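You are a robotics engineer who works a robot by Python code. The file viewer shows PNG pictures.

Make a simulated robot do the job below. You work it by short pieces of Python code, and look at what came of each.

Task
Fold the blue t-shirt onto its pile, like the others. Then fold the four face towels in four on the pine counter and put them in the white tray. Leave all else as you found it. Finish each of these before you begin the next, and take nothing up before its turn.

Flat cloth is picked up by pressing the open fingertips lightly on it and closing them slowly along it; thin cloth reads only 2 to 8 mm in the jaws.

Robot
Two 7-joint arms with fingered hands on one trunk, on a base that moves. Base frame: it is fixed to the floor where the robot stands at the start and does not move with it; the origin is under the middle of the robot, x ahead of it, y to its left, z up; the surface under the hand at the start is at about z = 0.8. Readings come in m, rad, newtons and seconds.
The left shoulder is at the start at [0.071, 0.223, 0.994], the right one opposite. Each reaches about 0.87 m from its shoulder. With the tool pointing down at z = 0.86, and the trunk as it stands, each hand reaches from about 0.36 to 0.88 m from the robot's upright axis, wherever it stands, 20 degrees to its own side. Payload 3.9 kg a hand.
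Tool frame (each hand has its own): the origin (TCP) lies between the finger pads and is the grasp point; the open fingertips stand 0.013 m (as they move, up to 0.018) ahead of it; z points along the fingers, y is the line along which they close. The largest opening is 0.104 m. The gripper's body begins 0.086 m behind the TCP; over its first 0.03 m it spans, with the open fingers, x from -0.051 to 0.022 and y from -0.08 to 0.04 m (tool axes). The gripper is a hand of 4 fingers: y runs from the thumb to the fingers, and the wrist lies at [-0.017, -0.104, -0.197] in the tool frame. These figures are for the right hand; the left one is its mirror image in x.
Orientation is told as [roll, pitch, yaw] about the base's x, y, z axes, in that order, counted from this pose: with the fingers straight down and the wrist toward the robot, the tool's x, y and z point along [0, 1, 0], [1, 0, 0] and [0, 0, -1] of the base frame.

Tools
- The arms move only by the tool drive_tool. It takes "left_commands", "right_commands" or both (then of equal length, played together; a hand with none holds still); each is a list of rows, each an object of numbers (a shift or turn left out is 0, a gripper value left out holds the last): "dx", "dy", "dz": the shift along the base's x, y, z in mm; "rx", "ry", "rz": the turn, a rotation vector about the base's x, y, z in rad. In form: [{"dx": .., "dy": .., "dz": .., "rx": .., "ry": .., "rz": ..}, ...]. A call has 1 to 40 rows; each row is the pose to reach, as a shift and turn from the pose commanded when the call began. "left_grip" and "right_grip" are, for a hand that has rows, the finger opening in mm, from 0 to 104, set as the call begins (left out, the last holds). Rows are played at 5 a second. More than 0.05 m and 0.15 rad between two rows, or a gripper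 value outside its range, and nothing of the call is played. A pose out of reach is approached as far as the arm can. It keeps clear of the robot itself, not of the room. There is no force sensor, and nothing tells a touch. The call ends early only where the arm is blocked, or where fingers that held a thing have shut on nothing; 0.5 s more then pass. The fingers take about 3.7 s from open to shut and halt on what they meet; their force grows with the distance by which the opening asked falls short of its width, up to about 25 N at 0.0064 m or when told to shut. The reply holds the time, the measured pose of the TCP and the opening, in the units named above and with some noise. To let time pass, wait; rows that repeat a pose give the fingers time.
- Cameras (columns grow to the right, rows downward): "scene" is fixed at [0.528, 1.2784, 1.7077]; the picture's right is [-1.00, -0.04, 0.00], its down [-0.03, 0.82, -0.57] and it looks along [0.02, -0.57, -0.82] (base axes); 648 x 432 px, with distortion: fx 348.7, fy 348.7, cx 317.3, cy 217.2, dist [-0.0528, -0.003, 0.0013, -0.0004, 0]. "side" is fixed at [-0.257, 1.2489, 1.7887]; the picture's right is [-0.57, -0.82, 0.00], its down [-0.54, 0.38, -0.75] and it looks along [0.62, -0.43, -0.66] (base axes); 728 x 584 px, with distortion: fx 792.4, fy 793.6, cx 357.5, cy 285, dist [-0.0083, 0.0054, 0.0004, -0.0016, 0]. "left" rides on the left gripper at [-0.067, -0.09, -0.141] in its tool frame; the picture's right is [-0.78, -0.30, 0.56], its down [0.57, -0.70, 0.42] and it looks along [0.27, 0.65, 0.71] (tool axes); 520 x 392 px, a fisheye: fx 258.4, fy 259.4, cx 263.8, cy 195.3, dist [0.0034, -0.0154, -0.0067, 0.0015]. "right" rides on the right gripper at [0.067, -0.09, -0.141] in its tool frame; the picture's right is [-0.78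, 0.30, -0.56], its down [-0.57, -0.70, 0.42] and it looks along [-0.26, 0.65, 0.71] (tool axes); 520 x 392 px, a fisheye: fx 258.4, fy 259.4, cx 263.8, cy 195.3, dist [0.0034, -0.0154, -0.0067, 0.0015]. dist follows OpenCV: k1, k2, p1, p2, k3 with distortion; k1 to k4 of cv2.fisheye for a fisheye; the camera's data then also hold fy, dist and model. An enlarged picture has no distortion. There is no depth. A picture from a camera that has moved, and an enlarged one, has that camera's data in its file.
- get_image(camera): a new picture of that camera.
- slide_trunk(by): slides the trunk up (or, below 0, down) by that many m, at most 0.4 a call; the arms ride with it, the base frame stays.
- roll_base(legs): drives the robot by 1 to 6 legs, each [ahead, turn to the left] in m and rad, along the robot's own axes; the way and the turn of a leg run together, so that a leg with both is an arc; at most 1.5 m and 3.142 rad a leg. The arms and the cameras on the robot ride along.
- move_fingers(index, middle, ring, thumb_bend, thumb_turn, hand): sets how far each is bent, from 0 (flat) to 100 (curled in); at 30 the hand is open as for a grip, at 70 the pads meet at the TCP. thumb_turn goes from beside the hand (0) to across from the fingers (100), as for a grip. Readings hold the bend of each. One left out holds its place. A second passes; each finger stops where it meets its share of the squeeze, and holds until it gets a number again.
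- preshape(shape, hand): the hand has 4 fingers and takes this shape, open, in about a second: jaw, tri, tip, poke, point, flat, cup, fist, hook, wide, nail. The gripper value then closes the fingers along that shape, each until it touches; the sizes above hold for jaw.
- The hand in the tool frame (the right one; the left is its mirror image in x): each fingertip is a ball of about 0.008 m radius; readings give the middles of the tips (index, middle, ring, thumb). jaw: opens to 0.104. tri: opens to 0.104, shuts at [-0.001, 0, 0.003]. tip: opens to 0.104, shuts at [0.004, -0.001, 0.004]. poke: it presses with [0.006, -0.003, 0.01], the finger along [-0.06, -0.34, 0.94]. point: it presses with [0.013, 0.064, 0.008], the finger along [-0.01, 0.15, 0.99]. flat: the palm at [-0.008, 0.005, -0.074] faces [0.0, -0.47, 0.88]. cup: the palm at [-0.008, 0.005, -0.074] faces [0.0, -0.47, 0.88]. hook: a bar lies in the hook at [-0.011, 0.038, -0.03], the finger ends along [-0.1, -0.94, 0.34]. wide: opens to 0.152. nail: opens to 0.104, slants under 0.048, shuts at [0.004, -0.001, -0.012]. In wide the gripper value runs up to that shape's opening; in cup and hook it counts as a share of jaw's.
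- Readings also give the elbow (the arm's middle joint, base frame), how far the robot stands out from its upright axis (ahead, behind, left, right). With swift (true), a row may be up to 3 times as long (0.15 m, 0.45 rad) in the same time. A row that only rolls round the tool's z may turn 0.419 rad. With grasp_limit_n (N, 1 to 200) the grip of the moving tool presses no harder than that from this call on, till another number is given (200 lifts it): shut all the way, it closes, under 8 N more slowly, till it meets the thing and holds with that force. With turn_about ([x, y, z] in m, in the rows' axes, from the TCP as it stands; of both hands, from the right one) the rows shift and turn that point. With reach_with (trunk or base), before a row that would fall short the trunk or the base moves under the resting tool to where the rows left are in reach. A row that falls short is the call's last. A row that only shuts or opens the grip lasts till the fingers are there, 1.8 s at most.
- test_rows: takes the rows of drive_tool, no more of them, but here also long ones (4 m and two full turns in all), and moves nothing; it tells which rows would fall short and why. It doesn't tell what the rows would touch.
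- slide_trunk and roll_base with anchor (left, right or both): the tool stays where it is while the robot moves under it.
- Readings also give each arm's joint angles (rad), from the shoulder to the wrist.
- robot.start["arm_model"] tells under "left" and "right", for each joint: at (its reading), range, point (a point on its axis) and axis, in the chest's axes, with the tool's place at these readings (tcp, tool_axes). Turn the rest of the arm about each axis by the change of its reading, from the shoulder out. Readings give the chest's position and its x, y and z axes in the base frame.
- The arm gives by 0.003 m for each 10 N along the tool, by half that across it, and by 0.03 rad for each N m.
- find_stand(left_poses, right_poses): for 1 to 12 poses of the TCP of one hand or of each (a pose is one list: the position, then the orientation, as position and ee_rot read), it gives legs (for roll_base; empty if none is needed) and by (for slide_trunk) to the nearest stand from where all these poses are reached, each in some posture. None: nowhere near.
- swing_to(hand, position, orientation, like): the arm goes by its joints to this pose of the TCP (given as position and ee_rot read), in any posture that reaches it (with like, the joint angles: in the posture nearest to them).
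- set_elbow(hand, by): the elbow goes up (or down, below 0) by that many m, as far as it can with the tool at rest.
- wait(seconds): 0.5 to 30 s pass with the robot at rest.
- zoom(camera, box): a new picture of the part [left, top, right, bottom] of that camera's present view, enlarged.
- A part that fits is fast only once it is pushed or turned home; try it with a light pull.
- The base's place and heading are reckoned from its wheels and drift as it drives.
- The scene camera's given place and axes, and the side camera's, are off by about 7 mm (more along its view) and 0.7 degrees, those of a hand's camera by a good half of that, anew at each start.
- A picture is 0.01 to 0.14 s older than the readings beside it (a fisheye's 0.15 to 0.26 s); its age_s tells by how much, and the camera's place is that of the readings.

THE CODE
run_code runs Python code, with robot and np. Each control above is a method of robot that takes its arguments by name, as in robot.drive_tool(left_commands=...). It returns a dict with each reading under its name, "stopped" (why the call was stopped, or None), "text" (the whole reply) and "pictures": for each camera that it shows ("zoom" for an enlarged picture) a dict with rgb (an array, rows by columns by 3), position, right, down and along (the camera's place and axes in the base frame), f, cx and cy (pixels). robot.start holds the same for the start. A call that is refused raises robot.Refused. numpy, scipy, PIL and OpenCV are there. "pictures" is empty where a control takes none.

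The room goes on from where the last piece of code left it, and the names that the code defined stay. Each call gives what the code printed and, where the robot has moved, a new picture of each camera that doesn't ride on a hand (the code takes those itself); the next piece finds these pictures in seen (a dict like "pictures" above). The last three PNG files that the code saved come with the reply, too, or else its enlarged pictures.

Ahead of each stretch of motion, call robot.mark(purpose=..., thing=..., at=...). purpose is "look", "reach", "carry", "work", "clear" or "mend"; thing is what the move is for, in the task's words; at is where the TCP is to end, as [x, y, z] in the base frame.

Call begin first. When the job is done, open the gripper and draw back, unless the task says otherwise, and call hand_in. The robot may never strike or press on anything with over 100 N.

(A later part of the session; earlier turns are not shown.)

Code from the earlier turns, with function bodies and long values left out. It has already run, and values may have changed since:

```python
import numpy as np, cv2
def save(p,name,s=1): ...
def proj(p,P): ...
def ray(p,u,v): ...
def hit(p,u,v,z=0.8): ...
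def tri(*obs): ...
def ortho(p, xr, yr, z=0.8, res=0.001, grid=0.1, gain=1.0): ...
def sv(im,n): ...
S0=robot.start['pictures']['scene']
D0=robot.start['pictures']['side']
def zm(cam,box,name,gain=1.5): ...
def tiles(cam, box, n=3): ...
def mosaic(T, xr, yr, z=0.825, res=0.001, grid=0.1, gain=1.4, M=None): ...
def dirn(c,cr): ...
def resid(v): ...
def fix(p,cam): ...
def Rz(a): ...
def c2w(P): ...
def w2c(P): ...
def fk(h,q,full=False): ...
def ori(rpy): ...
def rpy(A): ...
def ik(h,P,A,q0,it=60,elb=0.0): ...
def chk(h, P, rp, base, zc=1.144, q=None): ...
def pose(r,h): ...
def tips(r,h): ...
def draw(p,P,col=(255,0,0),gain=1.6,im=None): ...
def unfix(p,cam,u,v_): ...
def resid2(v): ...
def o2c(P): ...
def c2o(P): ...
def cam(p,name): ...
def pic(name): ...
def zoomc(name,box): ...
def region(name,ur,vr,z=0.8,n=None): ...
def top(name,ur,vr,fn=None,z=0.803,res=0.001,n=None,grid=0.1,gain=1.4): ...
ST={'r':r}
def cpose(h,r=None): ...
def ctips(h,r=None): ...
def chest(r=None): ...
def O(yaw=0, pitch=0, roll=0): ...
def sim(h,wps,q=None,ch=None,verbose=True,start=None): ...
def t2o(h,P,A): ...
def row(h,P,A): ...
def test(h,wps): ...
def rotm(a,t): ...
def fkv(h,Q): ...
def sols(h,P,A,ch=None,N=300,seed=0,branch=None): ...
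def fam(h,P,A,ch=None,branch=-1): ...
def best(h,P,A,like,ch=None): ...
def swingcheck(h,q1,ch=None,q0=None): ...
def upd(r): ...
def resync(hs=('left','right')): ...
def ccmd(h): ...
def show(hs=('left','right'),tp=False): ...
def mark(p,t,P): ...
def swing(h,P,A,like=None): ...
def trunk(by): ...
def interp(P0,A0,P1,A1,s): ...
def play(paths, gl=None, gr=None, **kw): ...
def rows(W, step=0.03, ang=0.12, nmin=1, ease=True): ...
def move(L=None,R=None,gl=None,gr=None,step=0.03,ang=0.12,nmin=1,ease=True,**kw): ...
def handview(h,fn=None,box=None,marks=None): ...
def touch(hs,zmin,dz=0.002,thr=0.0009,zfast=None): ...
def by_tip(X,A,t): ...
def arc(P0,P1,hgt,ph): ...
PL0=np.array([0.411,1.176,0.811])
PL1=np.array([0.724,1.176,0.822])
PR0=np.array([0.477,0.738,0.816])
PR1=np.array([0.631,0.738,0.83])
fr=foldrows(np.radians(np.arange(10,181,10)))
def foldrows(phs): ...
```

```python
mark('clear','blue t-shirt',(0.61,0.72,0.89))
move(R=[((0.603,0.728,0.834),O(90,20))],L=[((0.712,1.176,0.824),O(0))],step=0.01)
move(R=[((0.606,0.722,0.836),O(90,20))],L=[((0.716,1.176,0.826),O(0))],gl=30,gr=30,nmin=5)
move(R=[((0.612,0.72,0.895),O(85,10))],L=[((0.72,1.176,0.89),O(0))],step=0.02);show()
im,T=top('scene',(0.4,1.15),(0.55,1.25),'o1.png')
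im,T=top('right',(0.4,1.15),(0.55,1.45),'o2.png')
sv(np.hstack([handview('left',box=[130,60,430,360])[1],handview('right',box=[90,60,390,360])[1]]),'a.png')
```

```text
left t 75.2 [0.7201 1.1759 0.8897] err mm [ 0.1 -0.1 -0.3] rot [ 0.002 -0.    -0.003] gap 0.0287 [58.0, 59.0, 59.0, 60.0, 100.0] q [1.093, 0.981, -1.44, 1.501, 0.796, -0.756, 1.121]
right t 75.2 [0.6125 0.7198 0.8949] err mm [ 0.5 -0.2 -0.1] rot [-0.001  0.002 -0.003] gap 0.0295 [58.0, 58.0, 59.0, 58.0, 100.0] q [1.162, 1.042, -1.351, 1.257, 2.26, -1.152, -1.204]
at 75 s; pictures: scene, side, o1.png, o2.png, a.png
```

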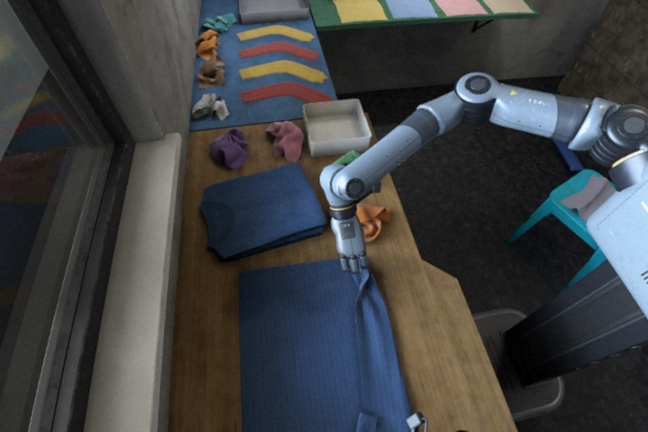

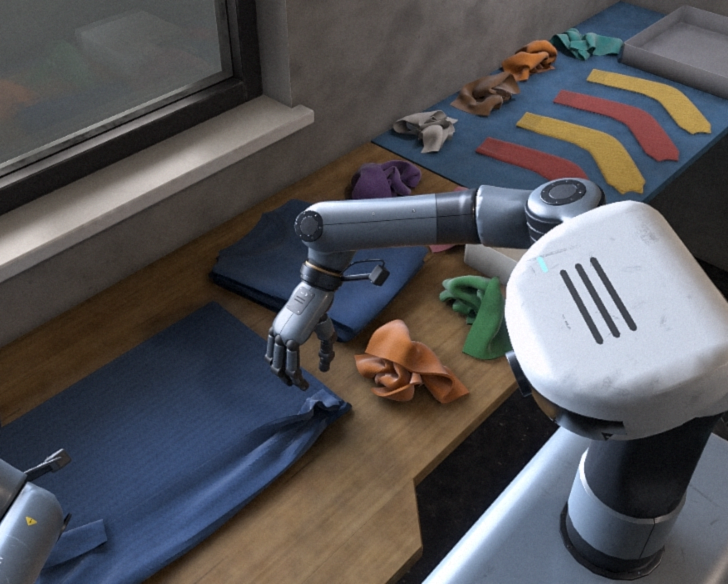

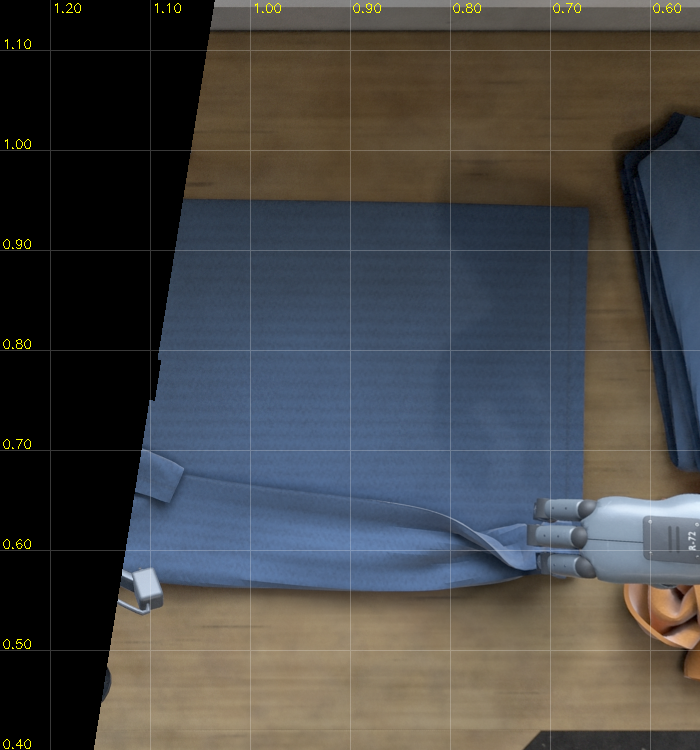

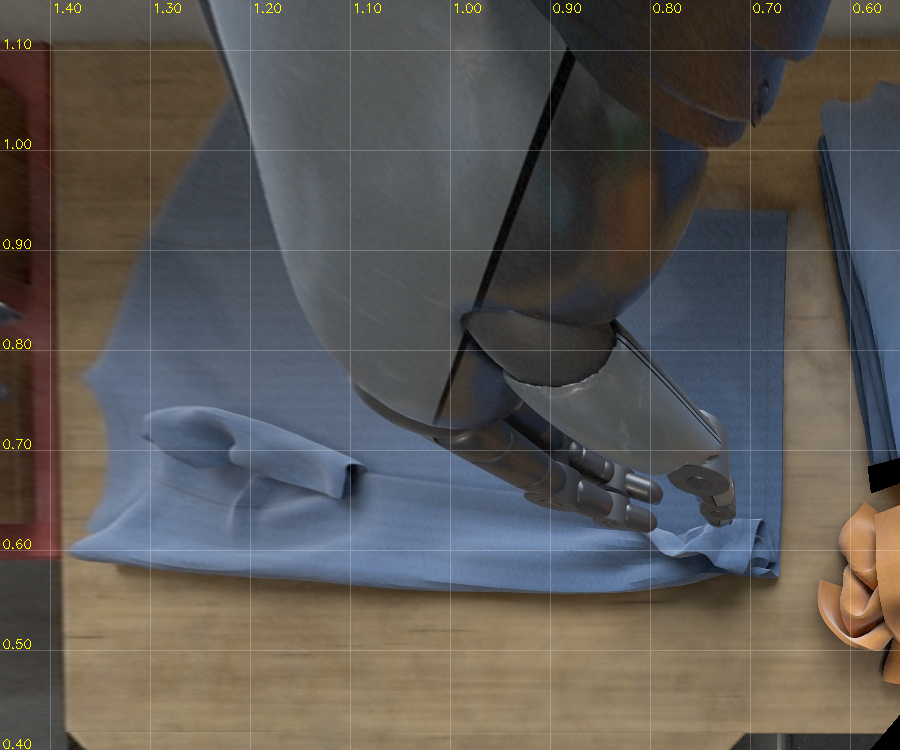

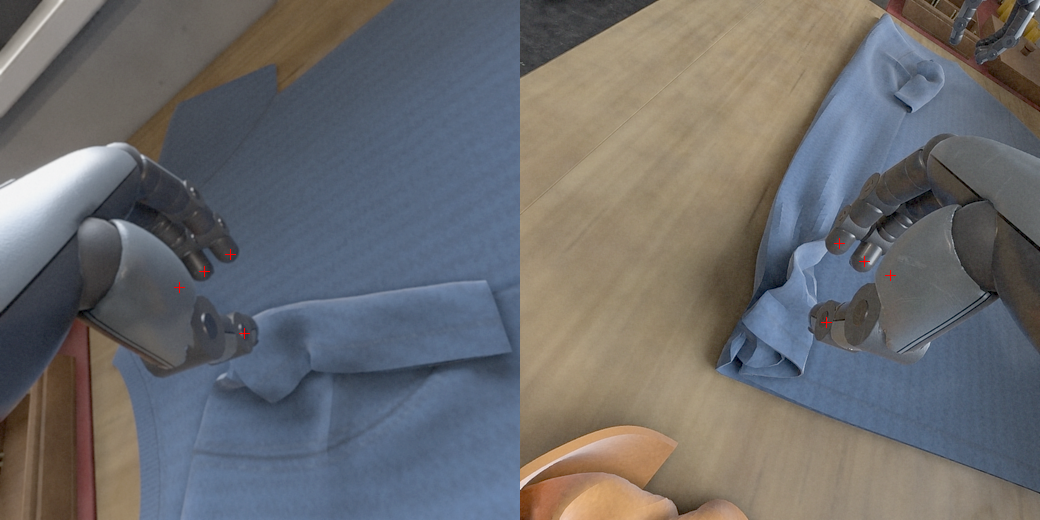

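```python
a,T=top('left',(0.55,0.85),(1.0,1.4),z=0.818,res=0.0006,grid=0.02,gain=1.7,n=3.5)
b,T=top('right',(0.52,0.72),(0.62,0.88),z=0.818,res=0.0004,grid=0.02,gain=1.7,n=3.5)
sv(np.hstack([a,b]),'o1.png')
zD=zoomc('side',[250,350,380,455]);sv(draw(zD,ctips('right'),gain=2),'b.png')
```

```text
at 75 s; pictures: o1.png, b.png
```

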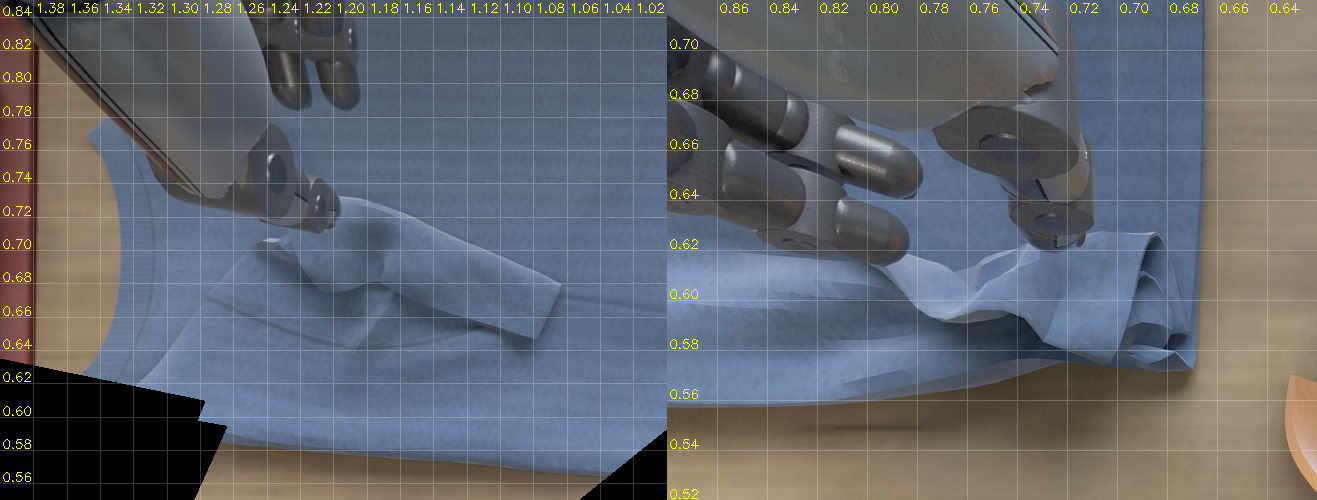

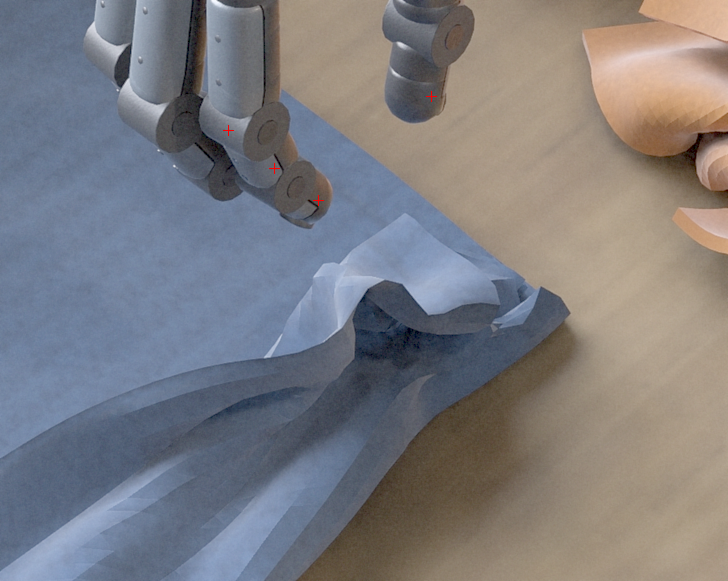

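```python
mark('work','blue t-shirt',(0.75,1.14,0.819))
Lw=[((0.655,1.18,0.865),O(-12,4)),((0.628,1.182,0.835),O(-18,5)),((0.632,1.18,0.820),O(-18,5)),((0.69,1.16,0.820),O(-18,3)),((0.755,1.14,0.819),O(-18,0)),((0.765,1.14,0.85),O(-15,0))]
Rw=[((0.56,0.73,0.875),O(85,0)),((0.528,0.733,0.845),O(85,-5)),((0.535,0.733,0.832),O(85,-5)),((0.595,0.727,0.828),O(85,-5)),((0.662,0.717,0.824),O(85,-5)),((0.67,0.715,0.86),O(80,-5))]
test('left',Lw);test('right',Rw)
move(L=Lw,R=Rw,step=0.016);show()
im,T=top('scene',(0.4,1.15),(0.55,1.25),'o1.png')
im,T=top('right',(0.4,1.15),(0.55,1.45),'o2.png')
sv(np.hstack([handview('left',box=[130,60,430,360])[1],handview('right',box=[90,60,390,360])[1]]),'a.png')
```

```text
left every row is in reach
left fingertips at the last pose, as now bent (base frame): [[0.56, 1.263, 0.846], [0.561, 1.283, 0.846], [0.561, 1.303, 0.849], [0.513, 1.274, 0.847]]
right every row is in reach
right fingertips at the last pose, as now bent (base frame): [[0.525, 0.858, 0.856], [0.545, 0.858, 0.857], [0.564, 0.859, 0.862], [0.535, 0.811, 0.857]]
left t 79.7 [0.7649 1.1404 0.8499] err mm [-0.1  0.4 -0.1] rot [ 0.002 -0.001 -0.005] gap 0.0283 [59.0, 59.0, 59.0, 60.0, 100.0] q [1.164, 0.73, -1.527, 1.115, 1.129, -0.529, 0.634]
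right t 79.7 [0.6712 0.7145 0.8603] err mm [ 1.2 -0.5  0.3] rot [-0.002 -0.003  0.002] gap 0.0295 [58.0, 58.0, 59.0, 58.0, 100.0] q [1.091, 0.997, -1.318, 1.206, 2.169, -0.878, -1.309]
at 80 s; pictures: scene, side, o1.png, o2.png, a.png
```

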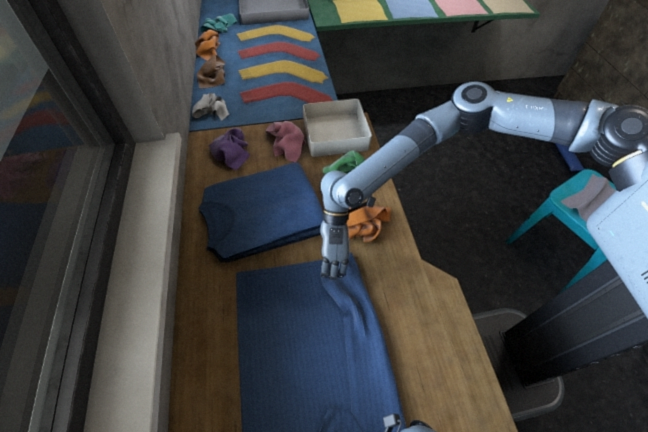

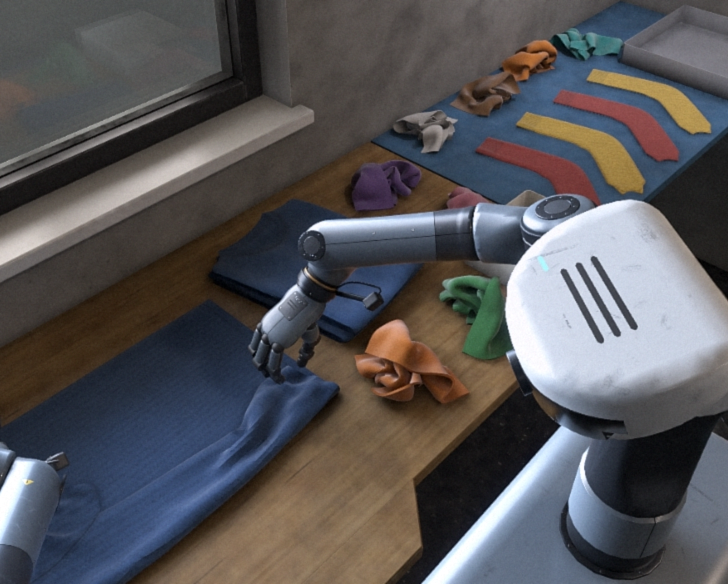

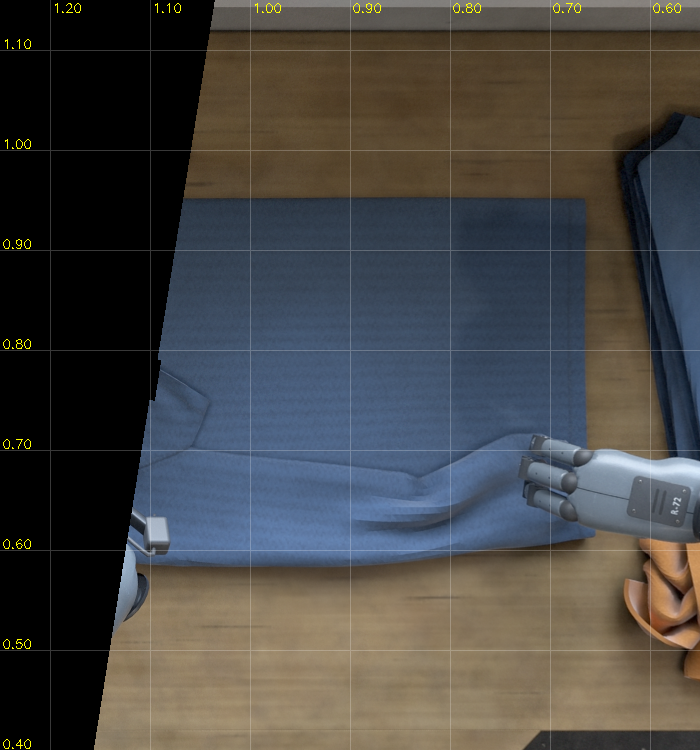

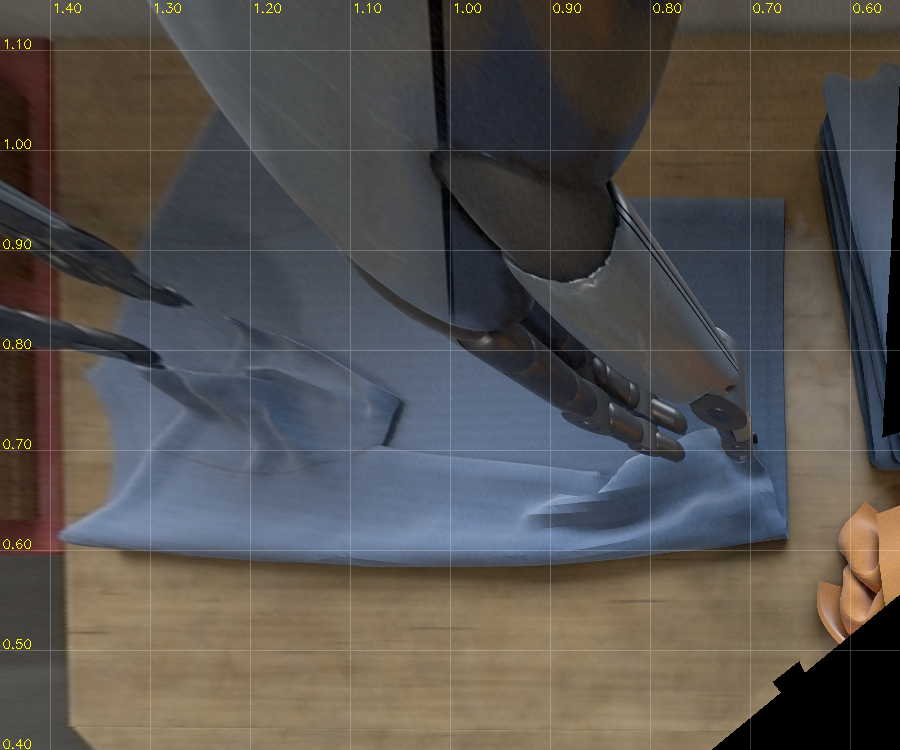

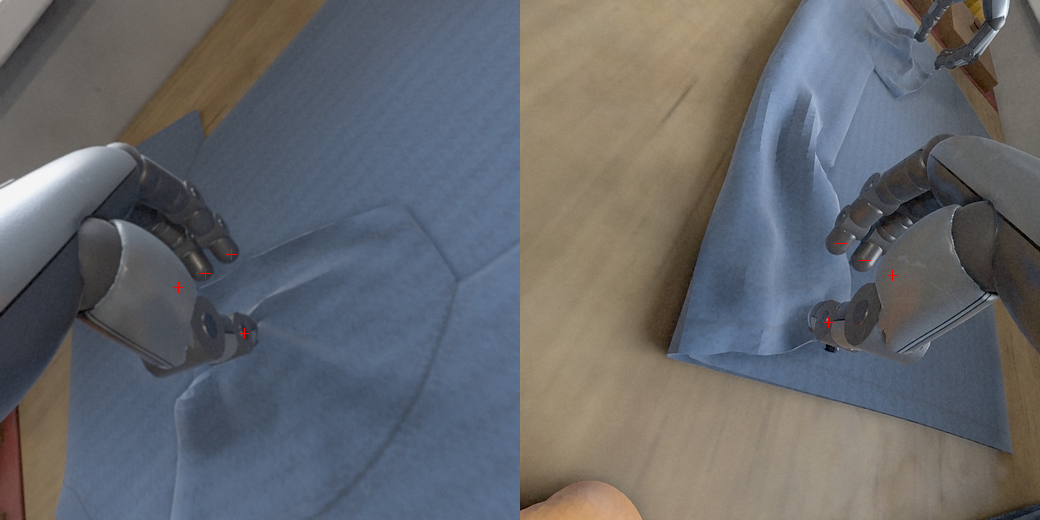

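```python
mark('work','blue t-shirt',(0.585,0.735,0.82))
AL=O(0,6);AR=O(88,0);fl=[0.0,0.023,0.004]
Lw=[by_tip((0.68,1.21,0.86),AL,fl),by_tip((0.642,1.235,0.83),AL,fl),by_tip((0.640,1.235,0.811),AL,fl)]
Rw=[((0.665,0.725,0.865),AR),((0.657,0.735,0.84),AR),((0.655,0.735,0.8205),AR)]
move(L=Lw,R=Rw,gr=55,step=0.02);show(tp=True)
move(L=[by_tip((0.592,1.235,0.811),AL,fl)],R=[((0.60,0.735,0.8205),AR)],step=0.01);show()
im,T=top('scene',(0.4,1.15),(0.55,1.25),'o1.png')
im,T=top('right',(0.4,1.15),(0.55,1.45),'o2.png')
sv(np.hstack([handview('left',box=[130,60,430,360])[1],handview('right',box=[90,60,390,360])[1]]),'a.png')
```

```text
left t 82.6 [0.6172 1.2353 0.8177] err mm [-0.3  0.3  0.3] rot [ 0.004  0.003 -0.006] gap 0.0283 [59.0, 59.0, 59.0, 60.0, 100.0] q [0.923, 1.194, -1.506, 1.714, 0.696, -0.67, 1.197]
    tips [[-0.0091, 0.0221, 0.0043], [0.011, 0.0215, 0.0042], [0.0304, 0.0222, 0.0012], [0.0005, -0.0242, 0.0033]] z [0.811  0.8113 0.8142 0.817 ]
right t 82.6 [0.6555 0.7348 0.8211] err mm [ 0.5 -0.2  0.6] rot [0.    0.002 0.002] gap 0.0528 [49.0, 48.0, 49.0, 52.0, 100.0] q [1.08, 0.822, -1.309, 0.986, 2.189, -1.045, -1.452]
    tips [[0.0096, 0.0348, 0.0036], [-0.0111, 0.036, 0.0042], [-0.0332, 0.0364, 0.0019], [0.0003, -0.0358, 0.0033]] z [0.8175 0.8169 0.8191 0.8178]
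left t 84.4 [0.5694 1.235  0.818 ] err mm [-0.1  0.   0.6] rot [ 0.004  0.003 -0.006] gap 0.0285 [59.0, 59.0, 59.0, 60.0, 100.0] q [0.855, 1.304, -1.513, 1.883, 0.555, -0.684, 1.319]
right t 84.4 [0.6003 0.7343 0.8207] err mm [ 0.3 -0.7  0.2] rot [-0.002  0.     0.002] gap 0.0547 [49.0, 49.0, 49.0, 50.0, 100.0] q [1.038, 1.038, -1.377, 1.372, 2.173, -0.885, -1.34]
at 85 s; pictures: scene, side, o1.png, o2.png, a.png
```

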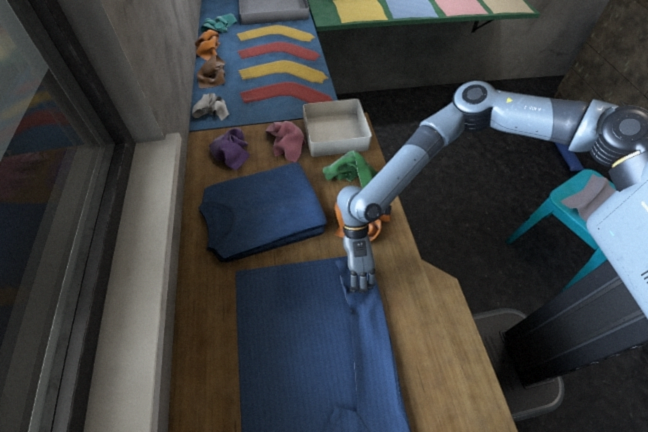

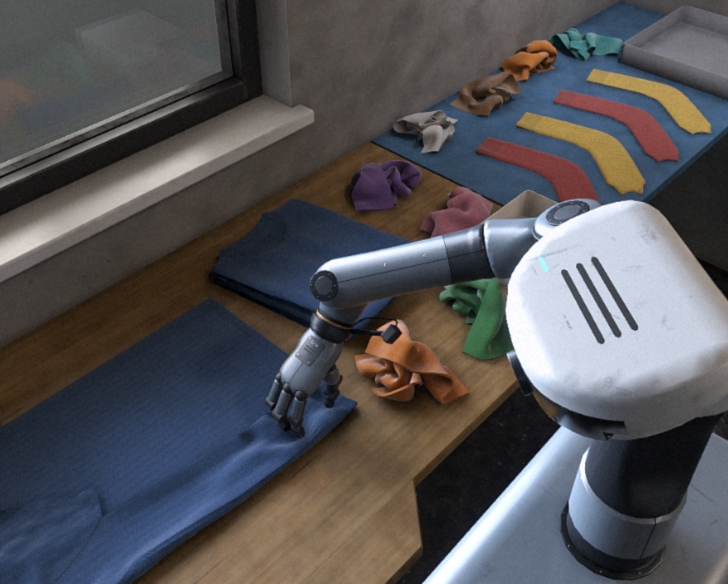

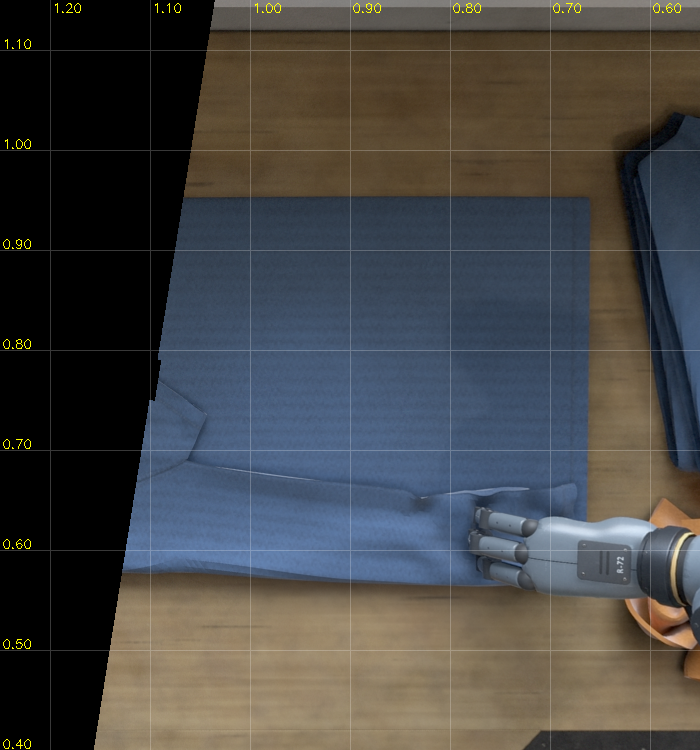

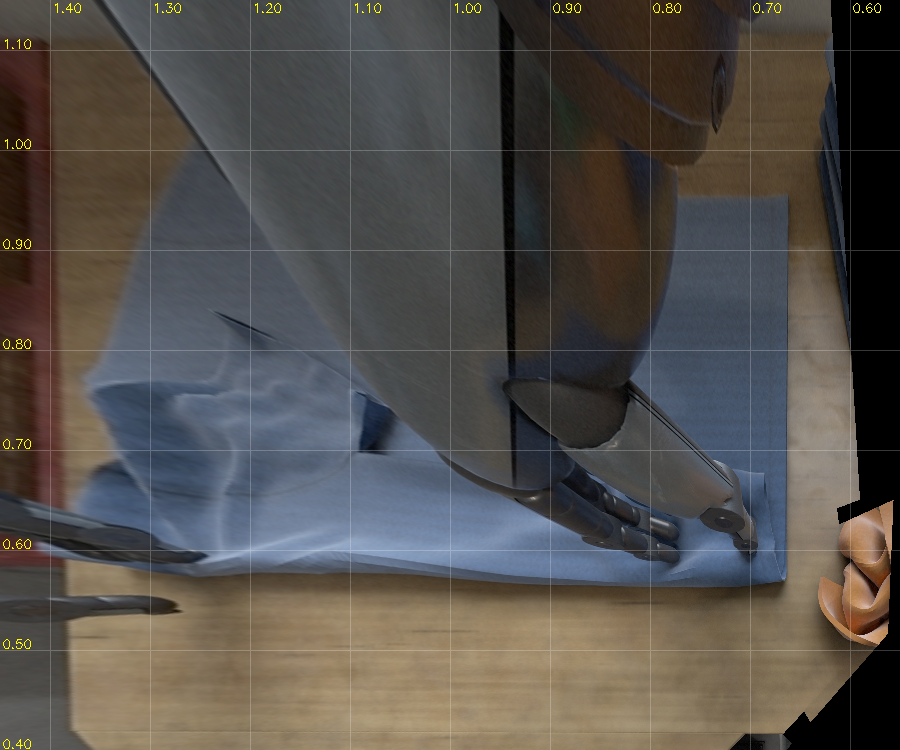

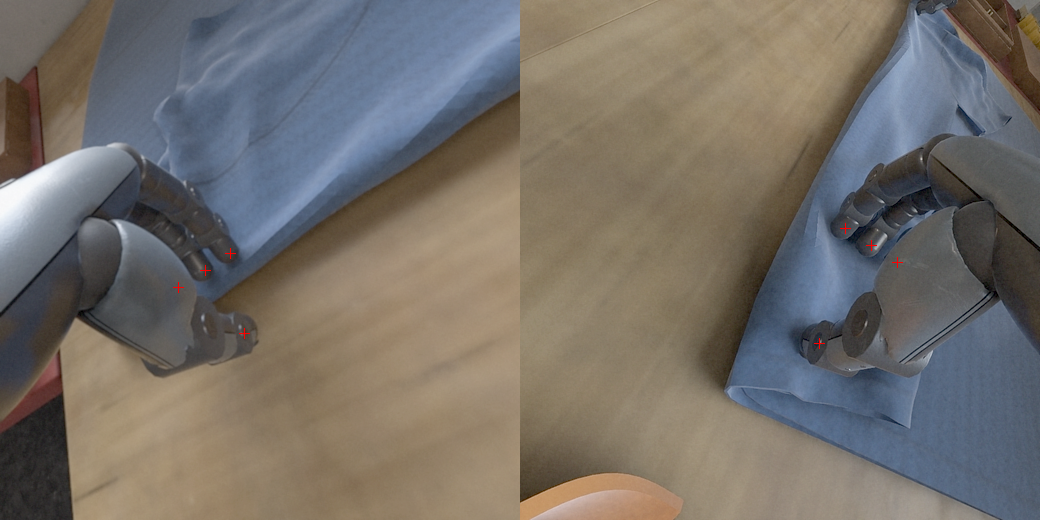

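```python
mark('clear','blue t-shirt',(0.62,0.72,0.95))
move(L=[((0.572,1.235,0.85),O(0,4)),((0.66,1.19,0.97),O(-20))],R=[((0.60,0.735,0.85),O(88)),((0.62,0.71,0.95),O(30))],gl=36,gr=36,step=0.035);show()
z=zoomc('scene',[460,280,600,420]);sv(draw(z,[[0.026-0.08,0.946+d,zz] for d in(-0.07,0.07) for zz in(0.26,0.5,0.8)],gain=2.4),'b.png')
a,T=top('left',(0.5,1.15),(0.6,1.45),gain=1.7)
b,T=top('right',(0.5,1.15),(0.6,1.45),gain=1.7)
sv(np.vstack([a,b]),'o1.png')
```

```text
left t 87.8 [0.6597 1.1902 0.9701] err mm [-0.3  0.2  0.1] rot [-0.    -0.001 -0.001] gap 0.035 [56.0, 56.0, 56.0, 57.0, 100.0] q [1.229, 1.318, -1.485, 1.848, 1.138, -0.641, 0.677]
right t 87.8 [0.6199 0.7099 0.9503] err mm [-0.1 -0.1  0.3] rot [ 0.003 -0.004  0.   ] gap 0.0363 [57.0, 57.0, 56.0, 55.0, 100.0] q [1.365, 1.466, -1.758, 1.993, 1.157, -0.442, 0.586]
at 88 s; pictures: scene, side, b.png, o1.png
```

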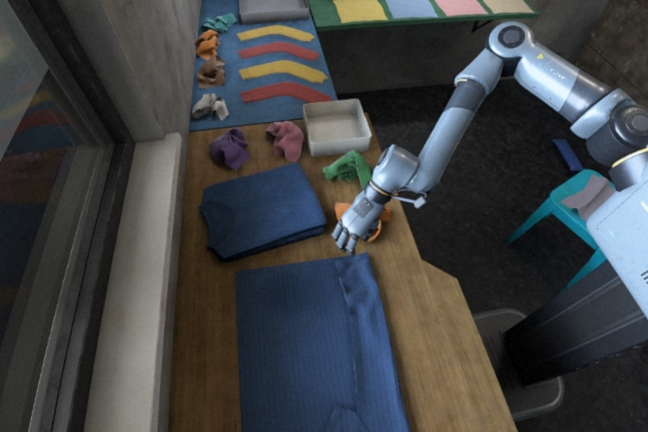

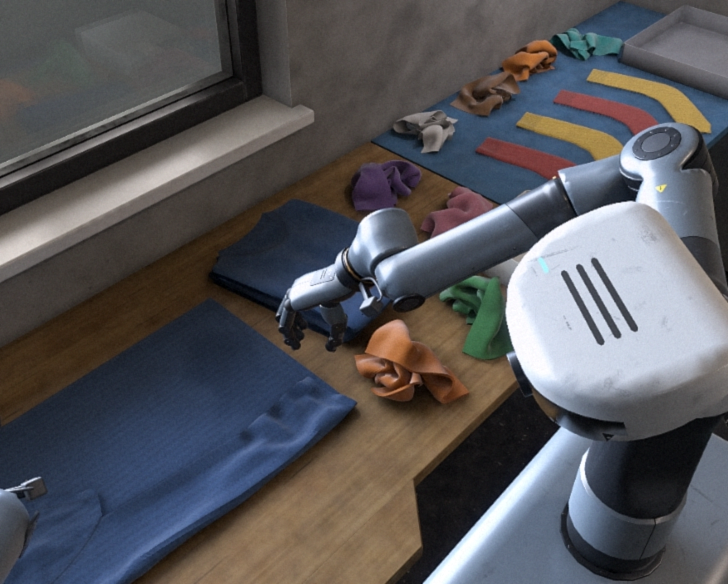

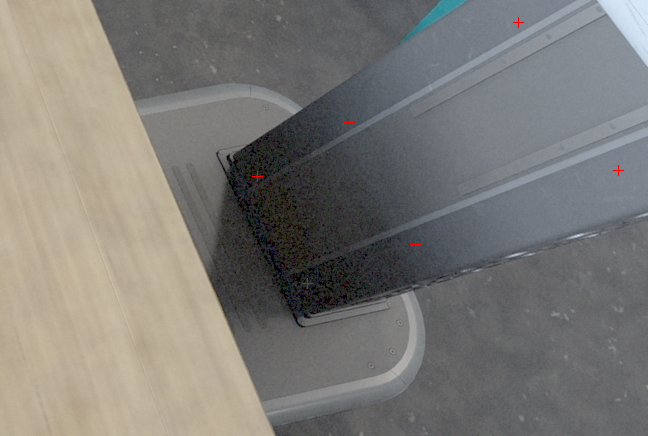

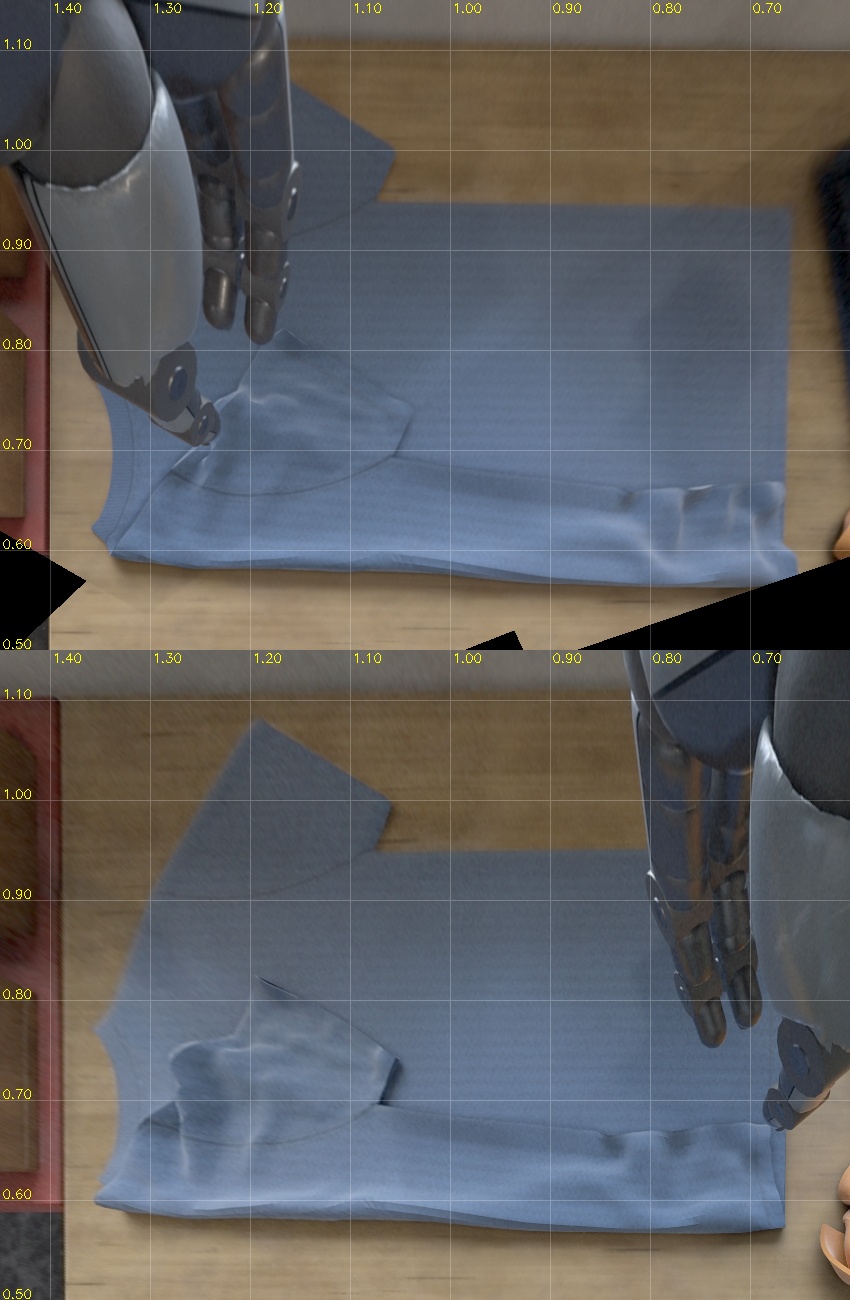

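```python
s=cam(S0,'scene');d=cam(D0,'side')
print('sill',tri((s,180.5,135),(d,313,110)),'wall',hit(d,200,258+0,0.8))
def base(legs,**kw):
    r_=ST['r'];c0=np.array(r_['chest position']);A0=np.array(r_['chest axes']).T
    r=upd(robot.roll_base(legs=[[float(a),float(b)] for a,b in legs],**kw))
    resync();print('base',r['robot x, y, heading'],'chest',chest()[0],np.degrees(np.arctan2(chest()[1][1,0],chest()[1][0,0])),[l for l in r['text'].split('\n') if ':' not in l])
    return r
mark('reach','blue t-shirt',(0.935,1.19,0.97))
r=base([[0.275,0]]);show()
a,T=top('left',(0.5,1.15),(0.6,1.45),gain=1.7)
b,T=top('right',(0.5,1.15),(0.6,1.45),gain=1.7)
sv(np.vstack([a,b]),'o1.png')
im,T=top('scene',(0.5,1.15),(0.4,1.25),'o2.png')
```

```text
sill (array([1.0747, 0.2684, 0.9861]), [np.float64(0.002658530875964403), np.float64(0.002658530875964292)]) wall [1.06   0.6007 0.8   ]
base [0.1202, 0.9924, 0.226] chest [0.2964 0.9528 1.2398] 1.1133245689708626 []
left t 89.9 [0.931  1.1955 0.9715] err mm [0. 0. 0.] rot [0. 0. 0.] gap 0.035 [56.0, 56.0, 56.0, 57.0, 100.0] q [1.229, 1.318, -1.485, 1.848, 1.138, -0.641, 0.677]
right t 89.9 [0.89   0.7156 0.9505] err mm [0. 0. 0.] rot [0. 0. 0.] gap 0.0363 [57.0, 57.0, 56.0, 55.0, 100.0] q [1.365, 1.466, -1.759, 1.993, 1.166, -0.443, 0.581]
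at 90 s; pictures: scene, side, o1.png, o2.png
```

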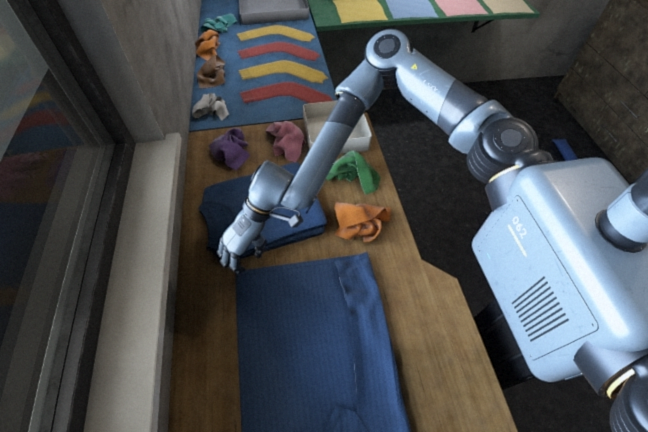

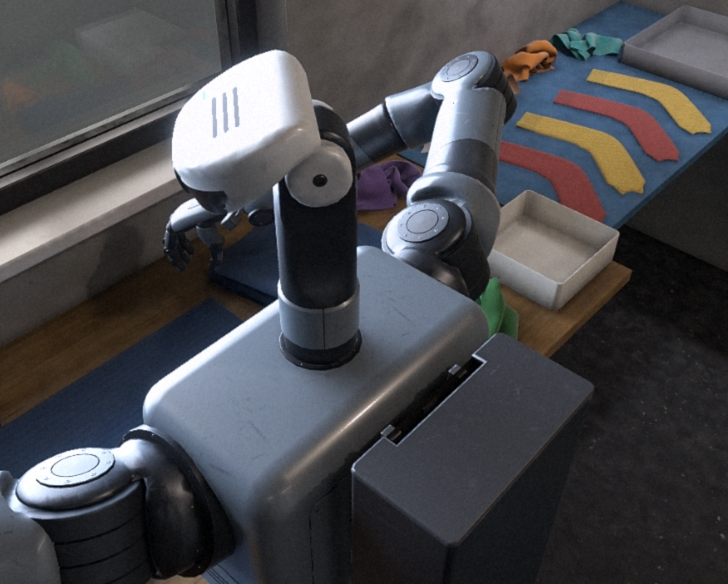

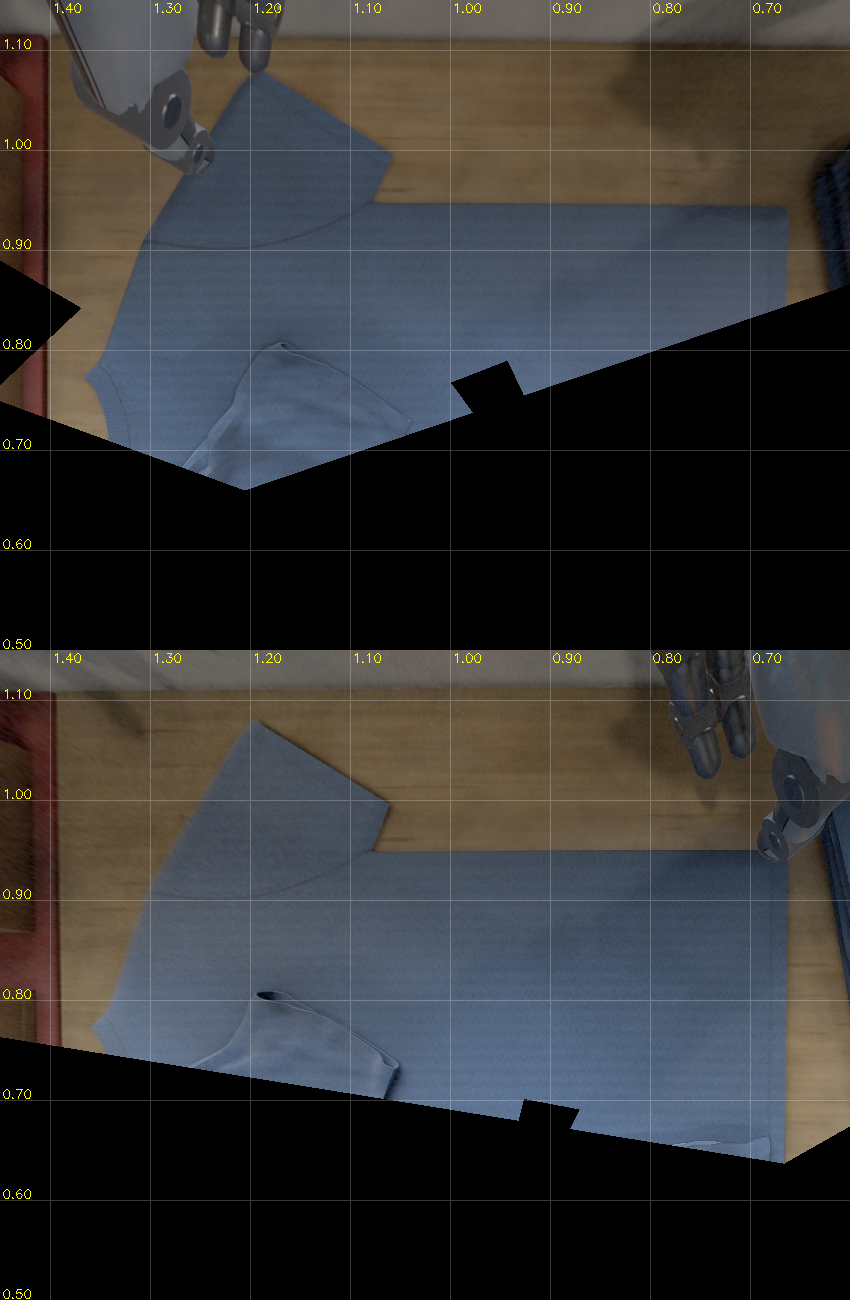

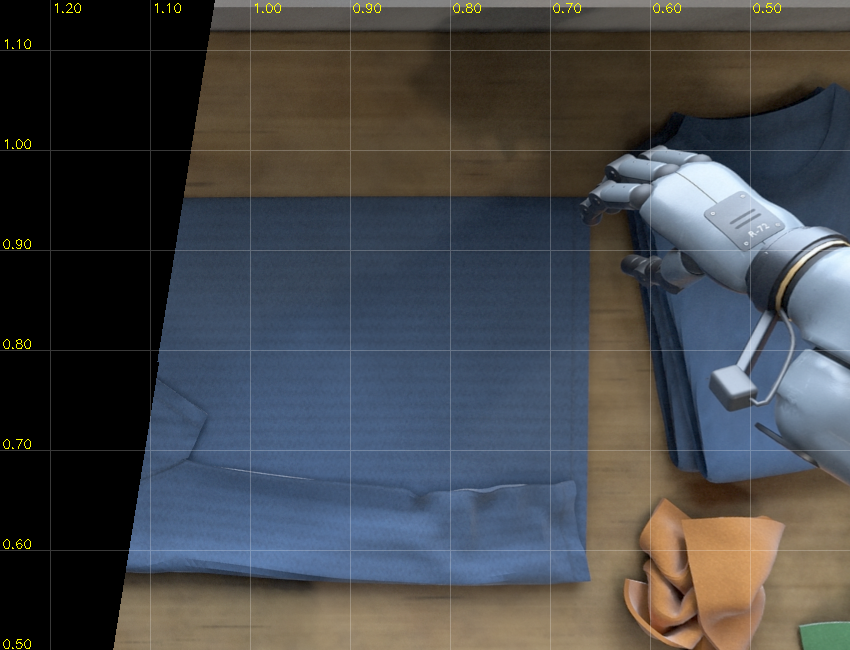

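```python
PL=np.array([1.017,1.163,0.811]);AL=O(-32);PR=np.array([0.912,0.706,0.816]);AR=O(0,0.5)
mark('reach','blue t-shirt',PL)
Lw=[((0.99,1.17,0.87),O(-30)),(PL+[0,0,0.025],AL),(PL+[0,0,0.004],AL)];Rw=[((0.908,0.708,0.87),O(5)),(PR+[0,0,0.025],AR),(PR+[0,0,0.004],AR)]
test('left',Lw);test('right',Rw)
move(L=Lw,R=Rw,step=0.025);show()
touch(['left','right'],0.802,dz=0.003,thr=0.0015)
sv(np.hstack([handview('left')[1],handview('right')[1]]),'a.png')
```

```text
left every row is in reach
left fingertips at the last pose, as now bent (base frame): [[0.802, 1.33, 0.81], [0.809, 1.349, 0.81], [0.816, 1.369, 0.813], [0.755, 1.357, 0.811]]
right every row is in reach
right fingertips at the last pose, as now bent (base frame): [[0.794, 0.889, 0.815], [0.798, 0.869, 0.815], [0.803, 0.849, 0.818], [0.746, 0.869, 0.817]]
left t 92.2 [1.0175 1.1632 0.8136] err mm [ 0.5  0.2 -1.4] rot [0.003 0.001 0.002] gap 0.035 [56.0, 56.0, 56.0, 57.0, 100.0] q [1.117, 0.717, -1.471, 1.014, 1.595, -0.475, -0.101]
right t 92.2 [0.913  0.7057 0.8192] err mm [ 1.  -0.3 -0.8] rot [ 0.    -0.002  0.002] gap 0.0363 [57.0, 57.0, 56.0, 55.0, 100.0] q [0.972, 1.173, -1.614, 1.712, 0.454, -0.644, 1.489]
left cmd 0.8120 err -1.1 [56.0, 56.0, 56.0, 57.0, 100.0] 0.035 [0.0034 0.004  0.0009 0.0025] t 92.8
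right cmd 0.8170 err -0.4 [57.0, 57.0, 56.0, 55.0, 100.0] 0.0363 [0.0036 0.0037 0.0012 0.0033] t 92.8
left cmd 0.8090 err 1.0 [56.0, 56.0, 56.0, 57.0, 100.0] 0.035 [0.0034 0.004  0.0009 0.0025] t 93.5
right cmd 0.8140 err 2.3 [57.0, 57.0, 56.0, 55.0, 100.0] 0.0357 [0.0036 0.0034 0.0012 0.0033] t 93.5
left cmd 0.8060 err 3.3 [57.0, 57.0, 56.0, 54.0, 100.0] 0.0378 [0.0039 0.004  0.0009 0.0024] t 94.4
at 94 s; pictures: scene, side, a.png
```

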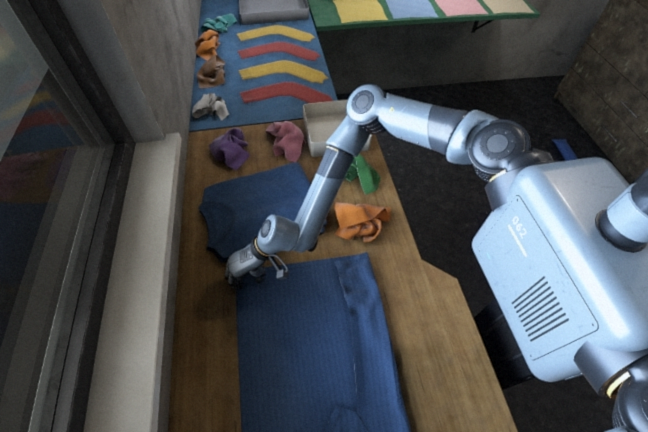

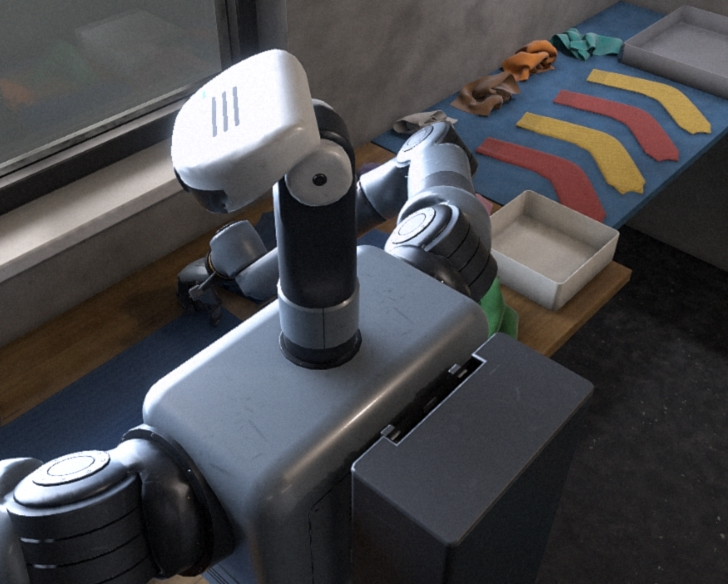

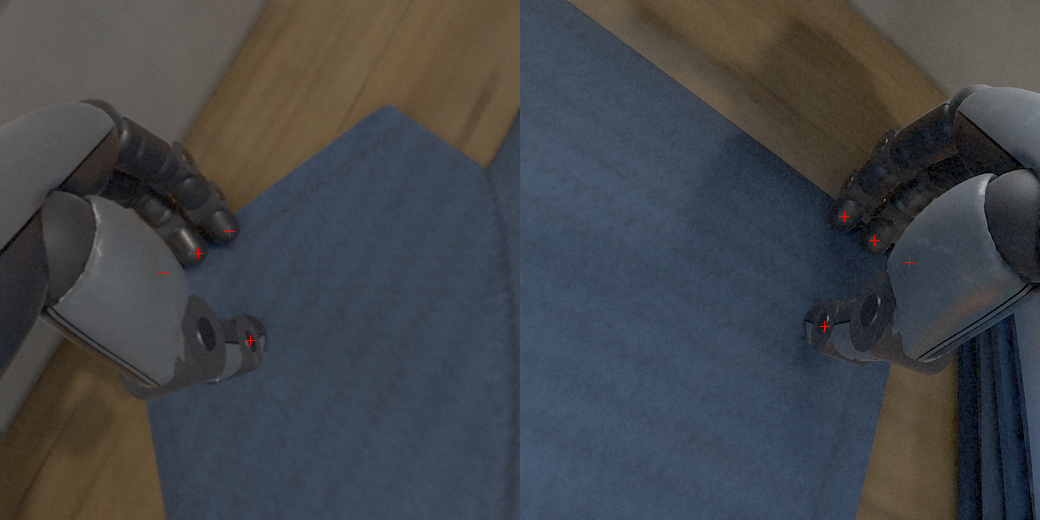

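```python
def pinch(sh,z,A={},n=9,k=6):
    paths={}
    for h in sh:
        P,A0=ccmd(h);A1=A.get(h,A0);P1=P+sh[h]*A0[:,1];P=P.copy();P[2]=P1[2]=z[h]
        paths[h]=[(P+(P1-P)*min(1,(i+1)/k),A1) for i in range(n)]
    play(paths,gl=0 if 'left' in sh else None,gr=0 if 'right' in sh else None);held(list(sh))
def held(hs=('left','right')):
    for h in hs:
        t=np.array(ST['r'][h+'_fingertips']);print(h,'gap',ST['r'][h+'_finger_gap'],'thumb to index, middle mm',np.round(np.linalg.norm(t[:2]-t[3],axis=1)*1000,1),ST['r'][h+'_bend'],'(empty 12.7, 15.0)')
pinch({'left':-0.013,'right':-0.013},{'left':0.8075,'right':0.8135},{'right':O(0,0)});show()
sv(np.hstack([handview('left',box=[170,130,350,310])[1],handview('right',box=[170,130,350,310])[1]]),'a.png')
```

```text
left gap 0.0 thumb to index, middle mm [15.1 18.7] [69.0, 70.0, 71.0, 70.0, 100.0] (empty 12.7, 15.0)
right gap 0.0 thumb to index, middle mm [16.1 16.4] [70.0, 71.0, 72.0, 70.0, 100.0] (empty 12.7, 15.0)
left t 96.7 [1.0078 1.1696 0.8107] err mm [ 1.9 -0.3  3.2] rot [ 0.001 -0.006  0.003] gap 0.0 [69.0, 70.0, 71.0, 70.0, 100.0] q [1.1, 0.759, -1.482, 1.075, 1.555, -0.447, -0.059]
right t 96.7 [0.9006 0.7068 0.817 ] err mm [1.6 0.8 3.5] rot [0.002 0.    0.002] gap 0.0 [70.0, 71.0, 72.0, 70.0, 100.0] q [0.937, 1.19, -1.599, 1.745, 0.403, -0.653, 1.518]
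at 97 s; pictures: scene, side, a.png
```

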